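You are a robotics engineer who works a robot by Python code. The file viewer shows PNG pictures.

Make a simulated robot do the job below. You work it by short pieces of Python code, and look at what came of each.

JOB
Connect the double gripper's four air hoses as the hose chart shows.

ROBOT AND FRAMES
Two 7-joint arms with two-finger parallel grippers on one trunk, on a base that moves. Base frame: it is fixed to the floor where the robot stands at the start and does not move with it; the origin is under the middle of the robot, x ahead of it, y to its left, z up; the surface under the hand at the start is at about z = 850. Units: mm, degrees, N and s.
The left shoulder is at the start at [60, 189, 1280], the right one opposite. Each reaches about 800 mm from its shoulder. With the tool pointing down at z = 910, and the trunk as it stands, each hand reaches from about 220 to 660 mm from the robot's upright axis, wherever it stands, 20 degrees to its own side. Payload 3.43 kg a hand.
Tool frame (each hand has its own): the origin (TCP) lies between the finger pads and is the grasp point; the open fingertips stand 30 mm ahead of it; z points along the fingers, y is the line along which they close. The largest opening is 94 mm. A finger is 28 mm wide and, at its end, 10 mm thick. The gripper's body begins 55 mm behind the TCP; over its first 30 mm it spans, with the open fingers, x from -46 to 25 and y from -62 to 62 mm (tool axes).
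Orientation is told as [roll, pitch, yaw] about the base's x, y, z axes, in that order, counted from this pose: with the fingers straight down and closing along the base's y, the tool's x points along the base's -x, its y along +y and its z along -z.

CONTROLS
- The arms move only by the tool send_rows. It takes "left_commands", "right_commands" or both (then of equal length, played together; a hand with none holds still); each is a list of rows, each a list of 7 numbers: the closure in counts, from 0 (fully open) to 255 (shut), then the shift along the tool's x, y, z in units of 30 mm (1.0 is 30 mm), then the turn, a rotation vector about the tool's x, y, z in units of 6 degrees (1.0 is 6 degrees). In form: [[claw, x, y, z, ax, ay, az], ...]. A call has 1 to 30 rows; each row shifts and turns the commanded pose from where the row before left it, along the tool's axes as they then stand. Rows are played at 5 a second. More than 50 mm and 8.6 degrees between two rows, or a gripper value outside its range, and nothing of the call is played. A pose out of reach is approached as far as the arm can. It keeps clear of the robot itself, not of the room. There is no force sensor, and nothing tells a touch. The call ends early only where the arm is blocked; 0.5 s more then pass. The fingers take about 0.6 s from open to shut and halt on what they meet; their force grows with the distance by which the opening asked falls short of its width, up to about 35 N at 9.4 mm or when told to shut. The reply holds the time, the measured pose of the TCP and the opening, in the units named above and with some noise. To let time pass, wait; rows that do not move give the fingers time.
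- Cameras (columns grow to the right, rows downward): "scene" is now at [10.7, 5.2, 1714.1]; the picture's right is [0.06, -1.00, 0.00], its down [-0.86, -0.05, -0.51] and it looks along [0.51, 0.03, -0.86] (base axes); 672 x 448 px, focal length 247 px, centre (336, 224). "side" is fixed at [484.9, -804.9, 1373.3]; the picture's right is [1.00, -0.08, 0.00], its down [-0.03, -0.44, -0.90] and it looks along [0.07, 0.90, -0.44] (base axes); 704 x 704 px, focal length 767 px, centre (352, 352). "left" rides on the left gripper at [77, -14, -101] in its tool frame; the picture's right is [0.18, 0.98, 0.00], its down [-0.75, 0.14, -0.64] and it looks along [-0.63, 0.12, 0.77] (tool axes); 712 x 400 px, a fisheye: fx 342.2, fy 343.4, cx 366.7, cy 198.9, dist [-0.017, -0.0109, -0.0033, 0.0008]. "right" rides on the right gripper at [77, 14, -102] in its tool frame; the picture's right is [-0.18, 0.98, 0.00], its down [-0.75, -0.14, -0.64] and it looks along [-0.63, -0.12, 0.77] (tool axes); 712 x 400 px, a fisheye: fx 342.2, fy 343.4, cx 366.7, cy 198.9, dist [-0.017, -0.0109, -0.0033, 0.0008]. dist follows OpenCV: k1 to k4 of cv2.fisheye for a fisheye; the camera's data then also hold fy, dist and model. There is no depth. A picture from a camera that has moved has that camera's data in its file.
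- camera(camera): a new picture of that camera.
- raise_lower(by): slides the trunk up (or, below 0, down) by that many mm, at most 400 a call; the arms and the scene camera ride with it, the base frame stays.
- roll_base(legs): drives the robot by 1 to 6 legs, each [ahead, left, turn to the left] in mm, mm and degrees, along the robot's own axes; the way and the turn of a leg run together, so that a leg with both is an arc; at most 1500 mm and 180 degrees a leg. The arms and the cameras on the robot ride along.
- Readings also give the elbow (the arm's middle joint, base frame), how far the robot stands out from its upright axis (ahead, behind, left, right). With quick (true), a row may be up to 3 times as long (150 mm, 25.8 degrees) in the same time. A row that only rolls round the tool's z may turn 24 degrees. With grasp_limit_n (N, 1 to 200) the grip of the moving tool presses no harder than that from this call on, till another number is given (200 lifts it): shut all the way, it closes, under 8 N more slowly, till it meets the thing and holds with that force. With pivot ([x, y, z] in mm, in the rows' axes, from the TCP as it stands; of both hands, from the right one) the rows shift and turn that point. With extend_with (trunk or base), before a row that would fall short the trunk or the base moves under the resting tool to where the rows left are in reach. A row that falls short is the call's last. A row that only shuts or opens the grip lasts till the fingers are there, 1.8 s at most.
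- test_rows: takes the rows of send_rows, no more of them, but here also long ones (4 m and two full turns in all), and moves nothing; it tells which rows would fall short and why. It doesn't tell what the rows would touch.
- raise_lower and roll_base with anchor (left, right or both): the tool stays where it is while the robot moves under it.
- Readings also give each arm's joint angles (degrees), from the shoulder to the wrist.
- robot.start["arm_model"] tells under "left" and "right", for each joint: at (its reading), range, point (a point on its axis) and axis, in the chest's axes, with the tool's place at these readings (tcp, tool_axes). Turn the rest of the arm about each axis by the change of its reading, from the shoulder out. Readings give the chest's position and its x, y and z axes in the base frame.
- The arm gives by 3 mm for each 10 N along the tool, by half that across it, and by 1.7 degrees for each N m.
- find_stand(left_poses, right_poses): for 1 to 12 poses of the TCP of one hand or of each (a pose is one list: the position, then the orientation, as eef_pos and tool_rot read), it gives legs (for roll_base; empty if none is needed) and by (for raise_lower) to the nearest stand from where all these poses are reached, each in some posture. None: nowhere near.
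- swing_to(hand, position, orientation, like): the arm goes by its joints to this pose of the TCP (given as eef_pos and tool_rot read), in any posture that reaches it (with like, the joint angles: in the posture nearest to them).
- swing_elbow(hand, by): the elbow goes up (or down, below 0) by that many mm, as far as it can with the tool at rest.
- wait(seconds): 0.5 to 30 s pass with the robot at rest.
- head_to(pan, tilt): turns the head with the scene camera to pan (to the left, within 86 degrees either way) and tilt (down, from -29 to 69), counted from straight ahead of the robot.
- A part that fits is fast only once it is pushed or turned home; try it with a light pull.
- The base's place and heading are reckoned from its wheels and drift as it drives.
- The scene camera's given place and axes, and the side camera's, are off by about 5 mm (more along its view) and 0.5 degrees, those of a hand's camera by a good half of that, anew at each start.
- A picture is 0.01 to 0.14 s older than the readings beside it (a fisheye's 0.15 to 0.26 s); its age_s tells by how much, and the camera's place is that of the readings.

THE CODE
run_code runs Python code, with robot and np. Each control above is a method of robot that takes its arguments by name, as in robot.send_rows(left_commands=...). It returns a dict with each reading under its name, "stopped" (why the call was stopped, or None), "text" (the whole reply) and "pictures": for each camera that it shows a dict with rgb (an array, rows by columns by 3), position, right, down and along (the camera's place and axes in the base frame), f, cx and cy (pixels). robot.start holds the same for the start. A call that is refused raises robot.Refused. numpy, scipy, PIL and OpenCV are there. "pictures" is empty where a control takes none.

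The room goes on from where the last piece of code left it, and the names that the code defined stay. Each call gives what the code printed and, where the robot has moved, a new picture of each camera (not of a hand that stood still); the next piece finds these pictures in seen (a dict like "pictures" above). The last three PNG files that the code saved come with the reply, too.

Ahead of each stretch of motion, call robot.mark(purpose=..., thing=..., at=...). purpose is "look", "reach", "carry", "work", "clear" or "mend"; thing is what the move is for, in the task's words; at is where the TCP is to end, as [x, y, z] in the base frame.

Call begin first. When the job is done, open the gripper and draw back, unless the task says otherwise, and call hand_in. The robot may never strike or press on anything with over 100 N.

Request:
begin()

```text
The code runs in /workdir/runs/start0.
time_s: 0.0
left_eef_pos: [371.4, 281.8, 1220.8]
left_tool_rot: [0.0, 0.1, 0.0]
left_opening: 94.2
left_joint angles: [16.5, 8.4, 6.9, 116.8, 0.0, 48.0, -16.5]
left_elbow: [157.1, 215.5, 1578.9]
right_eef_pos: [345.5, -57.4, 1258.4]
right_tool_rot: [0.0, 0.0, 0.0]
right_opening: 94.0
right_joint angles: [-24.6, 6.1, 1.0, 117.9, 0.0, 55.0, 24.6]
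right_elbow: [125.0, -160.9, 1590.4]
trunk travel left (down, up): [-852.0, 138.0]
robot x, y, heading: [0.5, 0.0, 0.1]
stands out: [420.0, 230.0, 343.0, 275.0]
chest position: [0.2, 0.9, 1280.2]
chest axes: [[1.0, 0.0, -0.0009], [0.0, 1.0, -0.0005], [0.0009, 0.0005, 1.0]]
head pan, tilt: [3.6, 59.3]
at 0 s; pictures: scene, right, left, side
```

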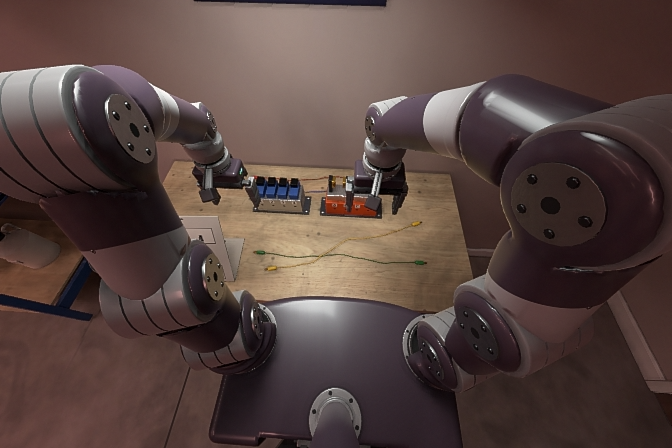

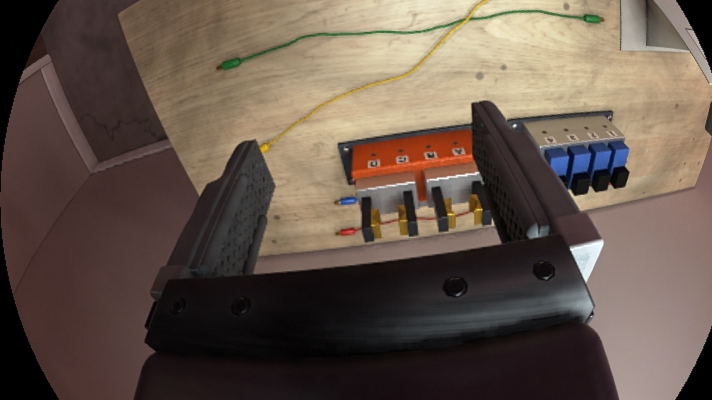

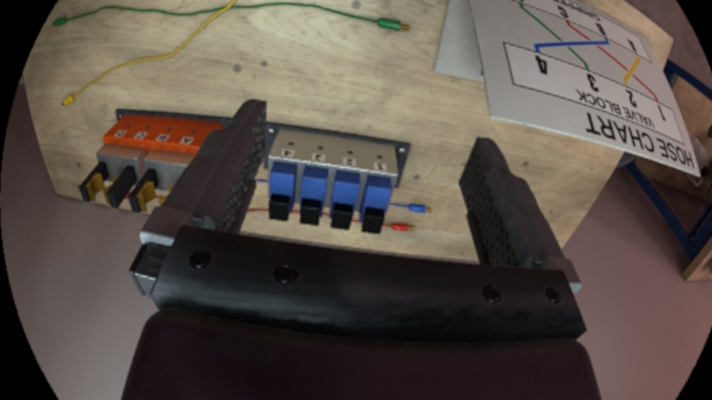

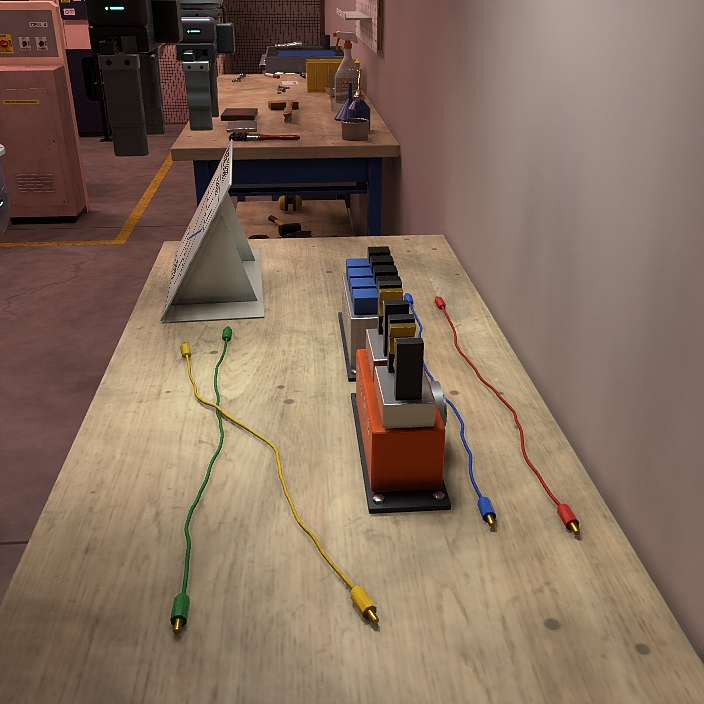

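```python
import cv2, pickle
from PIL import Image
print(robot.start.keys())
for k,v in robot.start.items():
    if k not in ('pictures',): print(k, v if k!='text' else '')
P=robot.start['pictures']
for k,v in P.items():
    print(k,{a:(b if a!='rgb' else b.shape) for a,b in v.items()})
def crop(p,box,s,name,rot=False):
    im=Image.fromarray(np.asarray(p['rgb']).astype(np.uint8)).crop(box)
    im=im.resize((im.width*s,im.height*s),Image.BICUBIC)
    if rot: im=im.rotate(180)
    im.save(name)
crop(P['left'],(420,0,712,200),4,'a.png',True)
crop(P['scene'],(160,140,480,320),4,'b.png')
crop(P['side'],(130,200,620,660),3,'c.png')
```

```text
dict_keys(['stopped', 'text', 'time_s', 'left_eef_pos', 'left_tool_rot', 'left_opening', 'left_joint angles', 'left_elbow', 'right_eef_pos', 'right_tool_rot', 'right_opening', 'right_joint angles', 'right_elbow', 'trunk travel left (down, up)', 'robot x, y, heading', 'stands out', 'chest position', 'chest axes', 'head pan, tilt', 'pictures', 'arm_model'])
stopped None
text 
time_s 0.0
left_eef_pos [371.4, 281.8, 1220.8]
left_tool_rot [0.0, 0.1, 0.0]
left_opening 94.2
left_joint angles [16.5, 8.4, 6.9, 116.8, 0.0, 48.0, -16.5]
left_elbow [157.1, 215.5, 1578.9]
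right_eef_pos [345.5, -57.4, 1258.4]
right_tool_rot [0.0, 0.0, 0.0]
right_opening 94.0
right_joint angles [-24.6, 6.1, 1.0, 117.9, 0.0, 55.0, 24.6]
right_elbow [125.0, -160.9, 1590.4]
trunk travel left (down, up) [-852.0, 138.0]
robot x, y, heading [0.5, 0.0, 0.1]
stands out [420.0, 230.0, 343.0, 275.0]
chest position [0.2, 0.9, 1280.2]
chest axes [[1.0, 0.0, -0.0009], [0.0, 1.0, -0.0005], [0.0009, 0.0005, 1.0]]
head pan, tilt [3.6, 59.3]
arm_model {'left': {'at': [16.55, 8.36, 6.89, 116.76, -0.01, 47.99, -16.55], 'range': [[-129.0, 129.0], [-18.0, 155.0], [-26.0, 95.0], [2.0, 147.0], [-164.0, 164.0], [-115.0, 55.0], [-172.0, 172.0]], 'point': [[58.9, 188.2, -99.4], [58.8, 188.2, 0.6], [80.8, 194.6, 157.7], [152.7, 216.0, 301.8], [236.7, 240.9, 269.7], [367.8, 279.9, 146.8], [367.8, 280.0, 76.8]], 'axis': [[-0.0009, -0.0005, 1.0], [-0.2848, 0.9586, 0.0002], [-0.2848, 0.9586, 0.0002], [-0.2848, 0.9586, 0.0002], [-0.7129, -0.212, 0.6685], [-0.2848, 0.9586, 0.0003], [-0.0009, -0.0006, 1.0]], 'slides': [False, False, False, False, False, False, False], 'tcp': [368.0, 280.1, -58.2], 'tool_axes': [[-1.0, 0.0, -0.0009], [0.0, 1.0, 0.0006], [0.0009, 0.0006, -1.0]]}, 'right': {'at': [-24.57, 6.11, 0.98, 117.91, 0.0, 55.0, 24.56], 'range': [[-129.0, 129.0], [-18.0, 155.0], [-26.0, 95.0], [2.0, 147.0], [-164.0, 164.0], [-115.0, 55.0], [-172.0, 172.0]], 'point': [[58.9, -189.5, -99.6], [58.8, -189.5, 0.4], [74.0, -182.6, 158.2], [123.0, -160.2, 311.6], [205.6, -122.4, 290.4], [342.7, -59.7, 185.1], [342.8, -59.7, 115.1]], 'axis': [[0.0009, 0.0005, -1.0], [-0.4157, 0.9095, 0.0001], [-0.4157, 0.9095, 0.0001], [-0.4157, 0.9095, 0.0001], [0.7456, 0.3409, -0.5726], [-0.4157, 0.9095, 0.0001], [0.001, 0.0006, -1.0]], 'slides': [False, False, False, False, False, False, False], 'tcp': [342.9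, -59.6, -19.9], 'tool_axes': [[-1.0, -0.0001, -0.001], [-0.0001, 1.0, 0.0006], [0.001, 0.0006, -1.0]]}}
scene {'position': array([  10.7,    5.2, 1714.1]), 'right': array([ 6.28e-02, -9.98e-01,  5.00e-04]), 'down': array([-0.8584, -0.0542, -0.5101]), 'along': array([ 0.5091,  0.0316, -0.8601]), 'f': 246.9, 'cx': 336.0, 'cy': 224.0, 'age_s': 0.1, 'rgb': (448, 672, 3)}
right {'position': array([ 268.7,  -45.9, 1361.6]), 'right': array([ 0.1846,  0.9828, -0.0016]), 'down': array([ 0.7544, -0.1407,  0.6412]), 'along': array([ 0.63  , -0.1195, -0.7674]), 'f': 342.2, 'cx': 366.7, 'cy': 198.9, 'fy': 343.4, 'dist': array([-0.017 , -0.0109, -0.0033,  0.0008]), 'model': 'fisheye', 'age_s': 0.183, 'rgb': (400, 712, 3)}
left {'position': array([ 294.1,  265.9, 1322.3]), 'right': array([-0.1836,  0.983 , -0.0016]), 'down': array([0.7544, 0.1419, 0.6409]), 'along': array([ 0.6302,  0.1165, -0.7676]), 'f': 342.2, 'cx': 366.7, 'cy': 198.9, 'fy': 343.4, 'dist': array([-0.017 , -0.0109, -0.0033,  0.0008]), 'model': 'fisheye', 'age_s': 0.244, 'rgb': (400, 712, 3)}
side {'position': array([ 484.9, -804.9, 1373.3]), 'right': array([ 0.9971, -0.076 ,  0.    ]), 'down': array([-0.0334, -0.4383, -0.8982]), 'along': array([ 0.0683,  0.8956, -0.4396]), 'f': 767.1, 'cx': 352.0, 'cy': 352.0, 'age_s': 0.073, 'rgb': (704, 704, 3)}
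at 0 s; pictures: a.png, b.png, c.png
```

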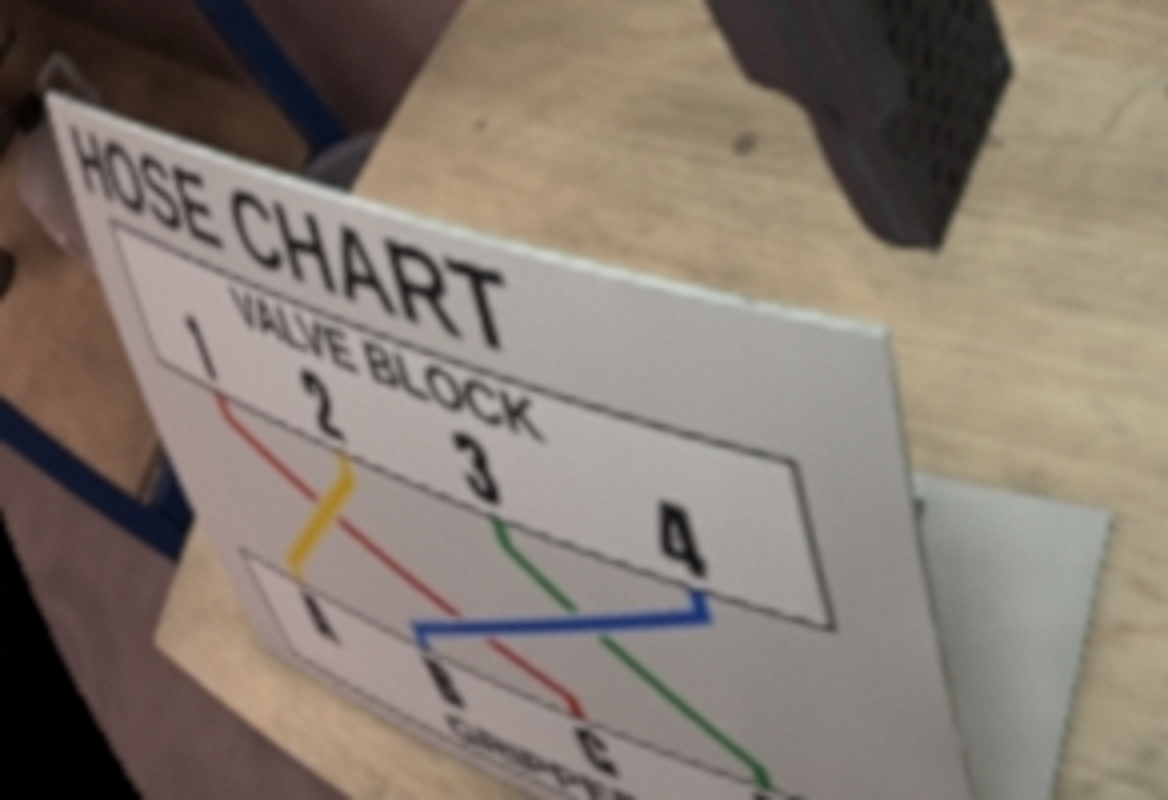

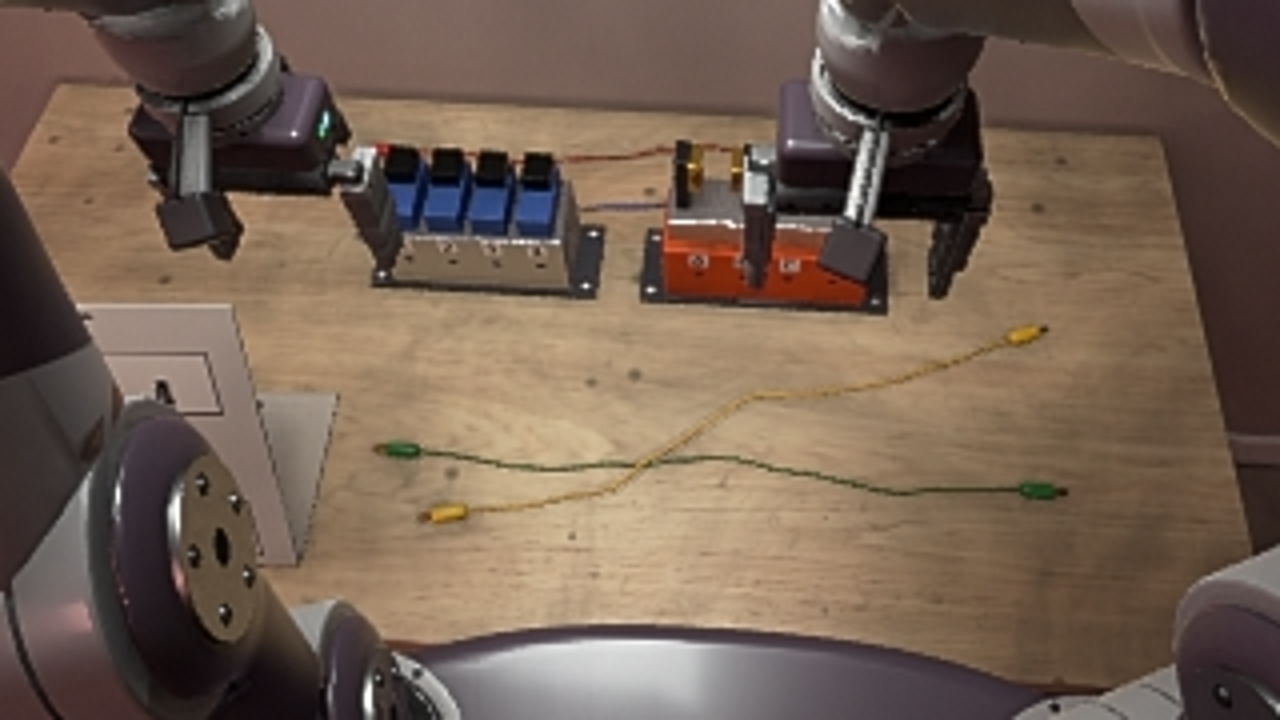

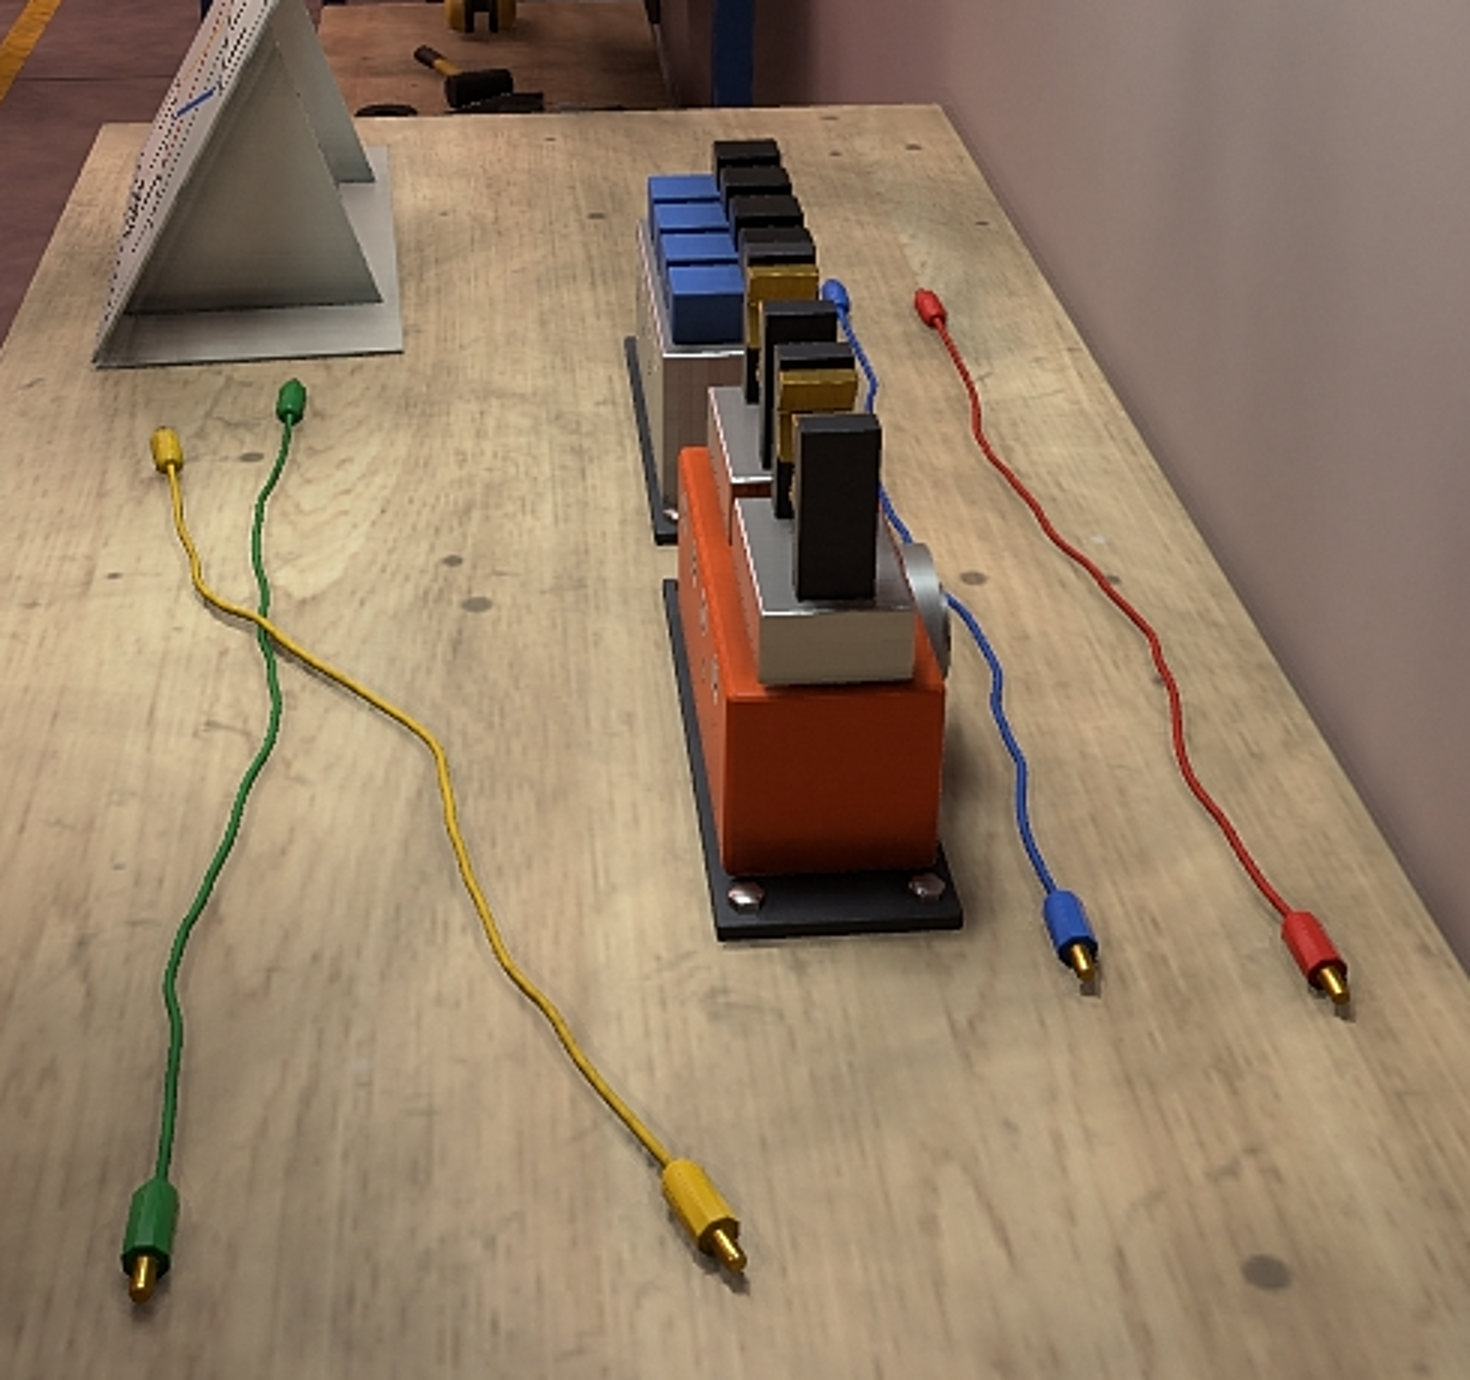

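```python
from scipy.spatial.transform import Rotation as Rot
def ray(p,u,v):
    x=(u-p['cx'])/p['f']; y=(v-p['cy'])/p.get('fy',p['f'])
    if p.get('model')=='fisheye':
        td=np.hypot(x,y); k=p['dist']; t=td
        for _ in range(20):
            t-= (t*(1+k[0]*t**2+k[1]*t**4+k[2]*t**6+k[3]*t**8)-td)/(1+3*k[0]*t**2+5*k[1]*t**4+7*k[2]*t**6+9*k[3]*t**8)
        d=np.array([np.sin(t)*x/td,np.sin(t)*y/td,np.cos(t)]) if td>1e-9 else np.array([0,0,1.])
    else: d=np.array([x,y,1.])
    d=d[0]*np.array(p['right'])+d[1]*np.array(p['down'])+d[2]*np.array(p['along'])
    return np.array(p['position'],float),d/np.linalg.norm(d)
def proj(p,X):
    X=np.asarray(X,float); d=X-p['position']
    c=np.stack([d@p['right'],d@p['down'],d@p['along']],-1)
    if p.get('model')=='fisheye':
        r=np.hypot(c[...,0],c[...,1]); t=np.arctan2(r,c[...,2]); k=p['dist']
        td=t*(1+k[0]*t**2+k[1]*t**4+k[2]*t**6+k[3]*t**8)
        return np.stack([p['cx']+p['f']*td*c[...,0]/r,p['cy']+p['fy']*td*c[...,1]/r],-1)
    return np.stack([p['cx']+p['f']*c[...,0]/c[...,2],p['cy']+p['f']*c[...,1]/c[...,2]],-1)
def onz(p,u,v,z):
    o,d=ray(p,u,v); return o+d*(z-o[2])/d[2]
def onx(p,u,v,x):
    o,d=ray(p,u,v); return o+d*(x-o[0])/d[0]
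def tri(obs):
    A=np.zeros((3,3));b=np.zeros(3);R=[]
    for p,u,v in obs:
        o,d=ray(p,u,v);M=np.eye(3)-np.outer(d,d);A+=M;b+=M@o;R.append((o,M))
    X=np.linalg.solve(A,b)
    return X,[round(float(np.linalg.norm(M@(X-o))),1) for o,M in R]
from PIL import ImageDraw
def zoom(p,box,s,name,pts=None,grid=10,gain=1.0):
    a=np.clip(np.asarray(p['rgb']).astype(float)*gain,0,255).astype(np.uint8)
    im=Image.fromarray(a).crop(box)
    im=im.resize((im.width*s,im.height*s),Image.BICUBIC)
    d=ImageDraw.Draw(im)
    if grid:
        for u in range((box[0]//grid+1)*grid,box[2],grid):
            x=(u-box[0]+.5)*s; d.line([x,0,x,8],fill=(0,255,255)); d.text((x+2,8),str(u),fill=(0,255,255))
        for v in range((box[1]//grid+1)*grid,box[3],grid):
            y=(v-box[1]+.5)*s; d.line([0,y,8,y],fill=(0,255,255)); d.text((10,y-5),str(v),fill=(0,255,255))
    if pts is not None:
        for q in pts:
            x=(q[0]-box[0]+.5)*s;y=(q[1]-box[1]+.5)*s
            d.ellipse([x-2,y-2,x+2,y+2],fill=(255,0,255))
    im.save(name)
np.set_printoptions(precision=1,suppress=True)
zoom(P['left'],(250,110,450,245),7,'a.png')
zoom(P['right'],(320,100,640,250),5,'b.png')
zoom(P['scene'],(240,165,400,225),9,'c.png')
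```

```text
at 0 s; pictures: a.png, b.png, c.png
```

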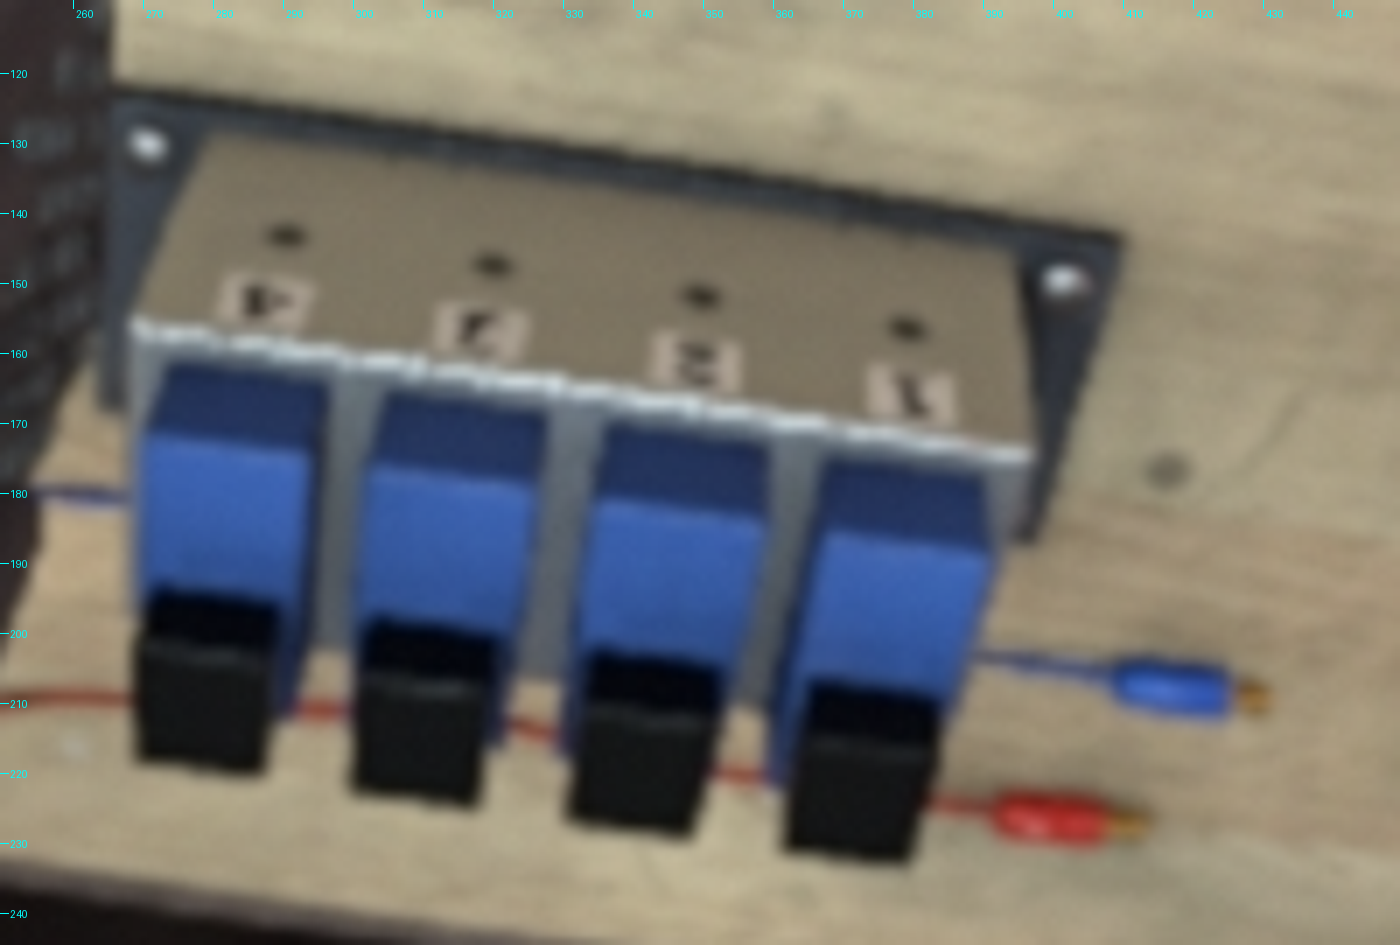

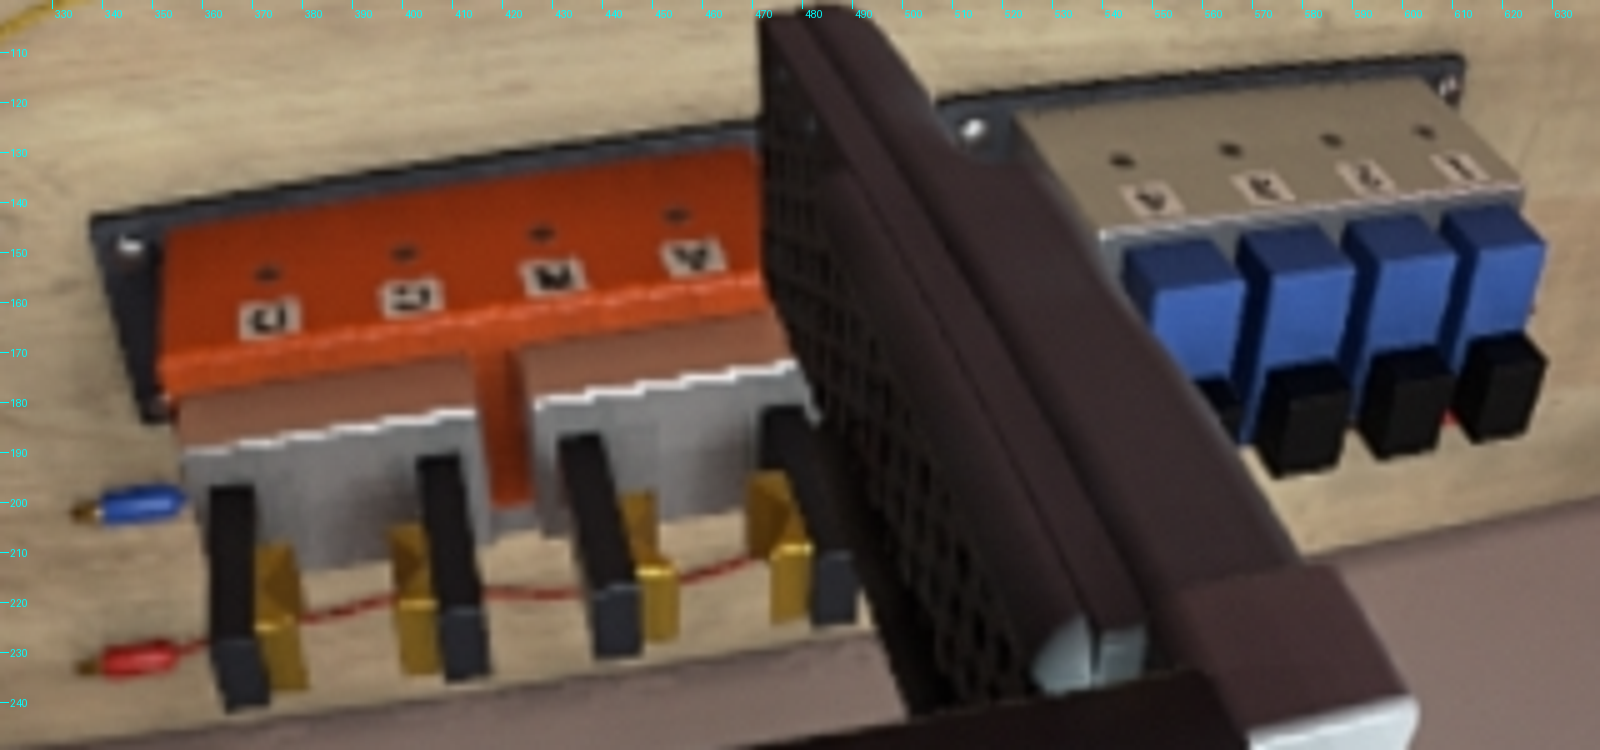

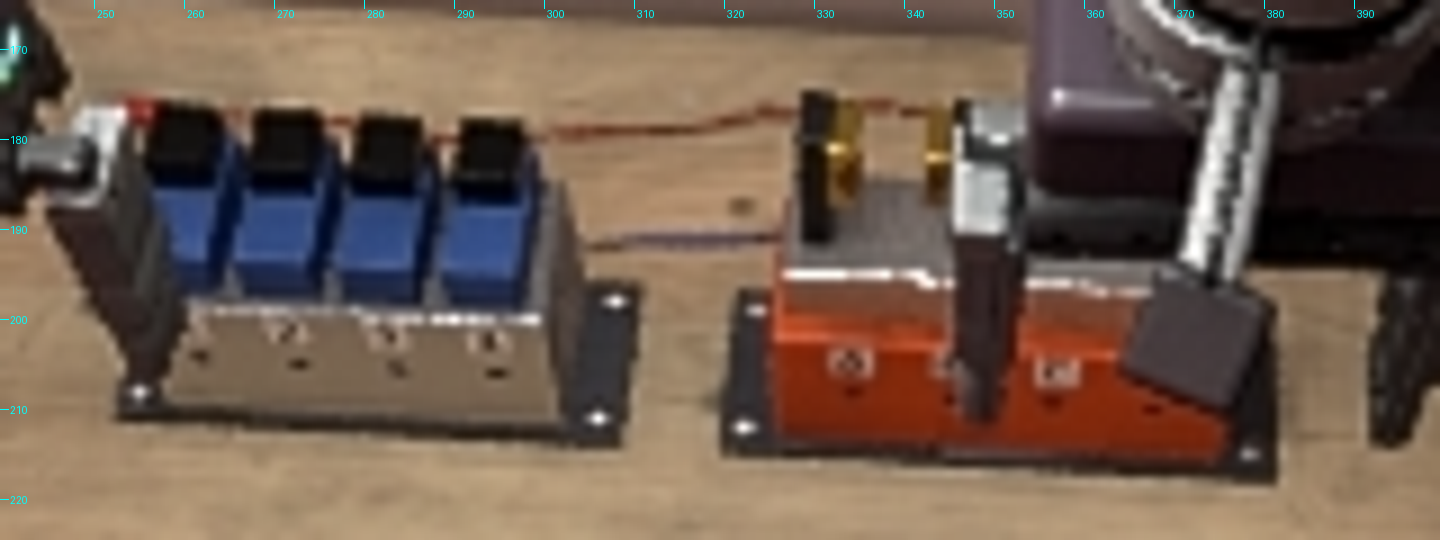

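```python
L,R,S,D=P['left'],P['right'],P['scene'],P['side']
obs={'1':[(L,379.1,156.5),(R,604.4,126),(S,261.8,204.2)],
'2':[(L,349.6,151.9),(R,585.7,127.5),(S,272.7,204.8)],
'3':[(L,319.9,147.4),(R,565.6,129.5),(S,283.7,205.4)],
'4':[(L,290.5,143.3),(R,544,131.6),(S,294.7,206)],
'A':[(R,454.8,142.6),(S,334.2,207.8)],
'B':[(R,427.8,146.2),(S,345.2,208.6)],
'C':[(R,400.3,150.2),(S,356.5,209.2)],
'D':[(R,372.8,154.3),(S,367.7,209.8)]}
for k,o in obs.items(): print(k,*tri(o))
zoom(L,(30,0,250,220),6,'a.png')
zoom(R,(200,0,620,170),4,'b.png')
zoom(D,(150,480,610,650),3,'c.png',grid=20)
```

```text
1 [560.9 334.7 900.2] [2.9, 2.4, 5.2]
2 [560.9 290.7 900. ] [2.6, 2.6, 5.1]
3 [560.9 246.6 900. ] [2.5, 2.5, 4.9]
4 [561.  202.6 899.8] [2.3, 2.6, 4.7]
A [574.8  46.6 882. ] [4.0, 4.0]
B [577.1   1.4 877.5] [3.9, 3.9]
C [563.7 -44.4 898. ] [3.9, 3.9]
D [498.1 -78.5 997.9] [3.3, 3.3]
at 0 s; pictures: a.png, b.png, c.png
```

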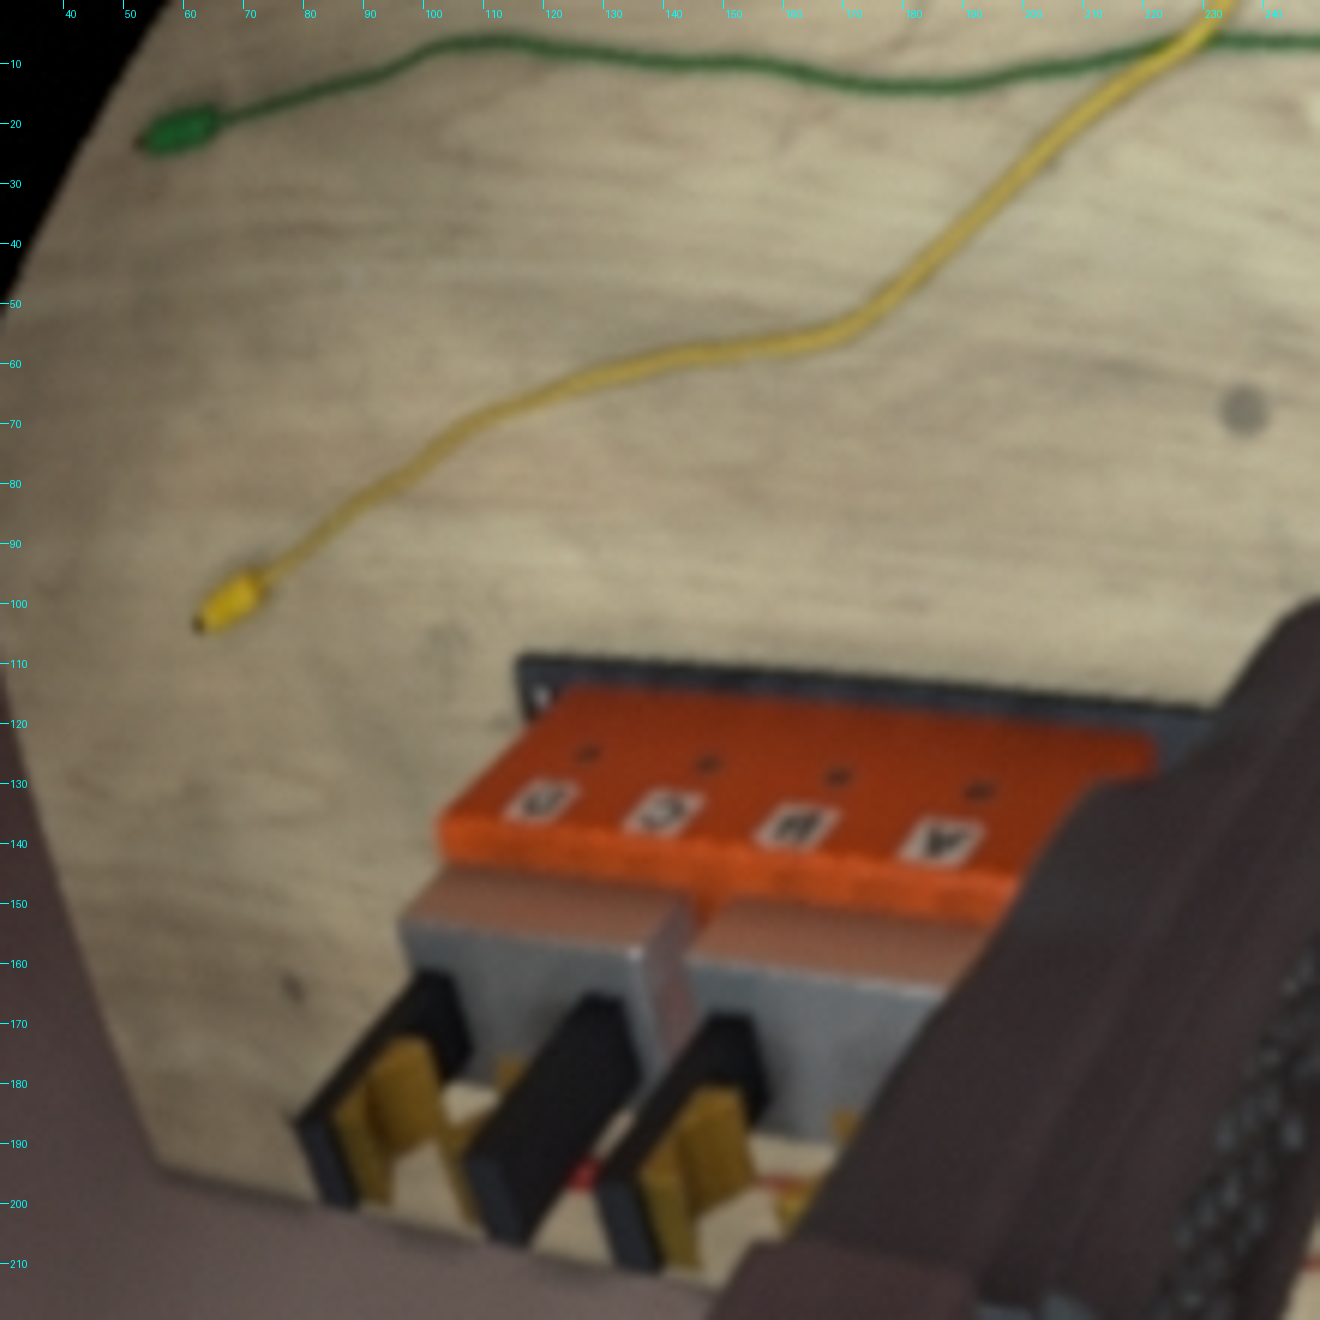

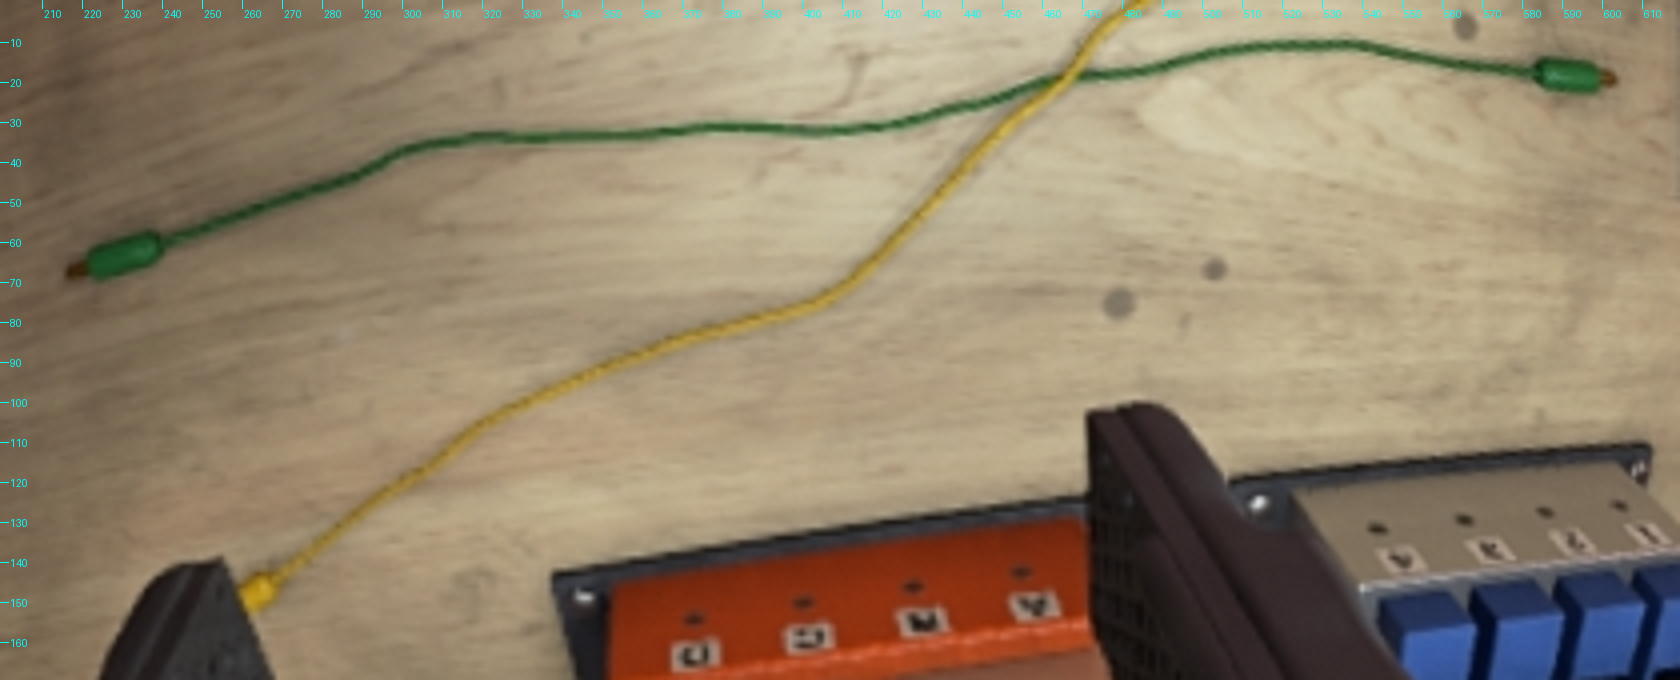

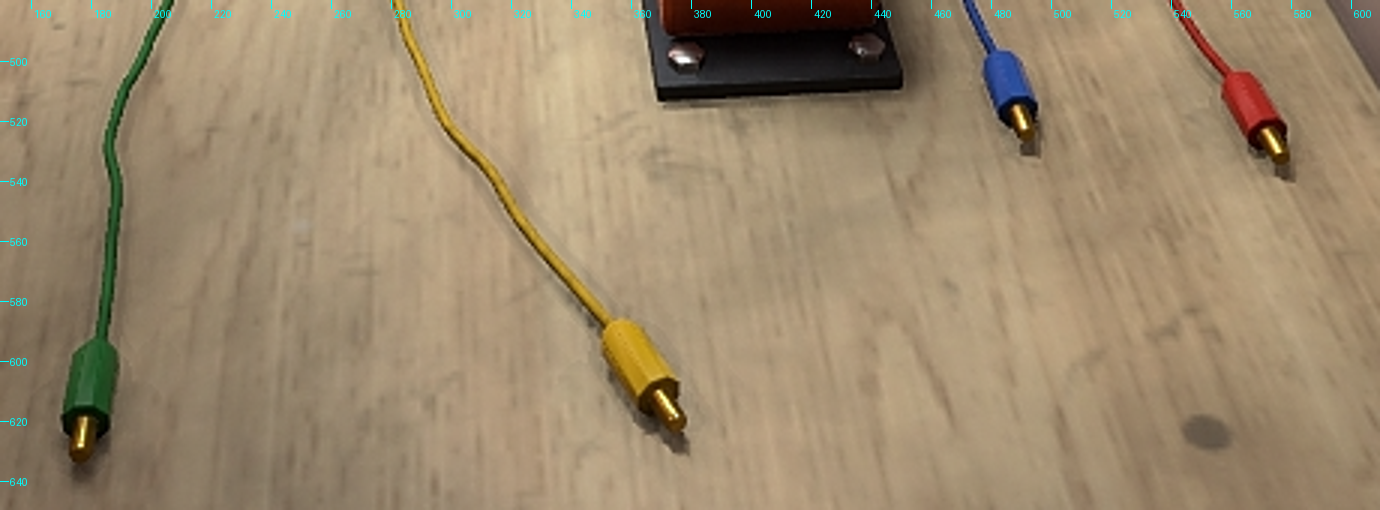

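```python
for k,q in zip('ABCD',[(192.8,131.3),(169.1,129),(147.5,126.8),(127.6,125.1)]): obs[k].append((L,*q))
for k,o in obs.items(): print(k,*tri([a for a in o if a[0] is not S]), *tri(o))
print('knots',tri([(L,236.7,67.8),(R,479,75),(D,288.5,401)]),tri([(L,236.7,67.8),(R,479,75)]))
Z=858
print('green R tip',onz(D,176.5,632,Z),onz(R,215.5,67.5,Z),onz(S,426.5,262.5,Z), 'front',onz(D,178,619,Z),onz(R,221.5,66,Z),'rear',onz(D,182,592,Z),onz(R,240,60,Z))
print('yellow R tip',onz(D,376.5,622,Z),onz(L,62,104,Z),'front',onz(D,369,610,Z),'rear',onz(D,352,587,Z),onz(R,269,145,Z))
print('blue R tip',onz(D,492,526,Z),onz(R,333.5,202,Z),'front',onz(D,489,515,Z),onz(R,340,201,Z),'rear',onz(D,481,496,Z),onz(R,356.5,199.5,Z))
print('red R tip',onz(D,577.5,533,Z),onz(R,335,233,Z),'front',onz(D,572,523,Z),onz(R,340.5,232,Z),'rear',onz(D,559,503,Z),onz(R,355.5,230,Z))
print('blue L tip',onz(L,431.5,209.5,Z),'front',onz(L,425,208.5,Z),'rear',onz(L,408,206,Z),onz(D,410,303,Z))
print('red L tip',onz(L,414,227,Z),'front',onz(L,408,226.7,Z),'rear',onz(L,391,225.5,Z),onz(D,443,308,Z))
print('green L tip',onz(R,603.5,18.7,Z),onz(L,410,27.5,Z),'rear',onz(R,583,17,Z),onz(D,226,341,Z))
print('yellow L tip',onz(S,265,269,Z),'rear',onz(S,277,267.5,Z),onz(D,187,357,Z))
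def hl(p,pts):
    X=np.array([onz(p,u,v,852) for u,v in pts]); return np.linalg.norm(np.diff(X,axis=0),axis=1).sum()
print(hl(D,[(226,341),(217,365),(216,385),(222,435),(209,470),(187,525),(188,540),(183,592)]))
print(hl(D,[(187,357),(197,396),(218,407),(273,445),(281,480),(298,521),(312,537),(352,587)]))
print(hl(D,[(443,308),(458,346),(481,380),(513,411),(525,455),(559,503)]))
for n,q in dict(tabFL=(162,242),tabBL=(443,235),tabB=(704,690),tabF=(0,590),chartF=(162,321),chartB=(264,317),plateF=(369,513),plateB=(450,508)).items(): print(n,onz(D,*q,850))
for n,q in dict(a=(175,161),b=(451,173),c=(473,290)).items(): print(n,onz(S,*q,850))
print('chart top',tri([(L,490.5,118.5),(D,230,188)]),tri([(L,700,177),(D,232,141)]))
print('gripper top', onx(D,397,340,577), onx(D,424,338,600), 'valve top',onx(D,370,247,590))
```

```text
1 [559.6 333.3 898.5] [0.4, 0.4] [560.9 334.7 900.2] [2.9, 2.4, 5.2]
2 [559.9 289.4 897.7] [0.2, 0.2] [560.9 290.7 900. ] [2.6, 2.6, 5.1]
3 [560.2 245.5 897.4] [0.3, 0.3] [560.9 246.6 900. ] [2.5, 2.5, 4.9]
4 [560.3 201.6 896.9] [0.1, 0.1] [561.  202.6 899.8] [2.3, 2.6, 4.7]
A [561.8  42.4 895. ] [0.3, 0.3] [561.9  44.3 899.3] [3.2, 5.4, 2.6]
B [562.1  -2.1 894.7] [0.0, 0.0] [561.6   0.3 899.3] [3.3, 4.9, 2.1]
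C [562.9 -46.9 893.3] [0.1, 0.1] [562.3 -44.4 898. ] [3.2, 4.8, 2.2]
D [563.6 -91.9 892.2] [0.0, 0.0] [562.7 -88.9 897.4] [3.4, 4.8, 2.1]
knots (array([467.5, 101.1, 855.4]), [2.5, 3.8, 2.3]) (array([470.8, 100.2, 845.1]), [0.4, 0.4])
green R tip [ 369.4 -299.3  858. ] [ 368.3 -312.5  858. ] [ 373.6 -307.1  858. ] front [ 368.8 -284.1  858. ] [ 369.1 -301.2  858. ] rear [ 368.3 -250.5  858. ] [ 369.  -266.8  858. ]
yellow R tip [ 545.2 -301.1  858. ] [ 545.9 -307.3  858. ] front [ 539.9 -286.3  858. ] rear [ 526.8 -256.   858. ] [ 530.  -270.2  858. ]
blue R tip [ 679.3 -178.3  858. ] [ 678.  -189.1  858. ] front [ 680.5 -160.1  858. ] [ 677.9 -176.   858. ] rear [ 679.5 -126.6  858. ] [ 680.  -143.9  858. ]
red R tip [ 764.5 -196.   858. ] [ 761.6 -207.2  858. ] front [ 764.2 -179.8  858. ] [ 760.7 -195.   858. ] rear [ 761.4 -145.5  858. ] [ 760.5 -162.8  858. ]
blue L tip [678.1 458.1 858. ] front [678.  445.3 858. ] rear [677.9 412.8 858. ] [681.5 432.5 858. ]
red L tip [727.2 438.2 858. ] front [728.5 426.6 858. ] rear [731.2 393.7 858. ] [735.2 405.7 858. ]
green L tip [370.1 337.1 858. ] [371.9 338.6 858. ] rear [370.  291.1 858. ] [370.2 299.3 858. ]
yellow L tip [311.2 282.5 858. ] rear [319.6 240.  858. ] [315.6 246.7 858. ]
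559.9117461805039
564.2452646861691
562.4510493299485
tabFL [192.1 840.6 850. ]
tabBL [816.4 843.9 850. ]
tabB [ 805.1 -386.7  850. ]
tabF [ 193.8 -226.1  850. ]
chartF [254.8 404.6 850. ]
chartB [426.4 408.5 850. ]
plateF [ 554.4 -136.8  850. ]
plateB [ 643.8 -134.9  850. ]
a [823.8 829.  850. ]
b [ 830.3 -478.2  850. ]
c [ 283.5 -460.3  850. ]
chart top (array([ 388.1,  385.4, 1080.1]), [2.3, 2.3]) (array([ 367.8,  733.8, 1085.4]), [0.5, 0.5])
gripper top [ 577.  -155.3 1065.5] [ 600.  -169.9 1073.5] valve top [ 590.   236.4 1027.6]
at 0 s; pictures: none, as the robot has not moved
```

```python
zoom(D,(70,0,260,170),7,'a.png',gain=2.2)
zoom(D,(330,235,470,520),5,'b.png',gain=1.3)
zoom(S,(170,110,430,225),6,'c.png',gain=1.8)
```

```text
at 0 s; pictures: a.png, b.png, c.png
```

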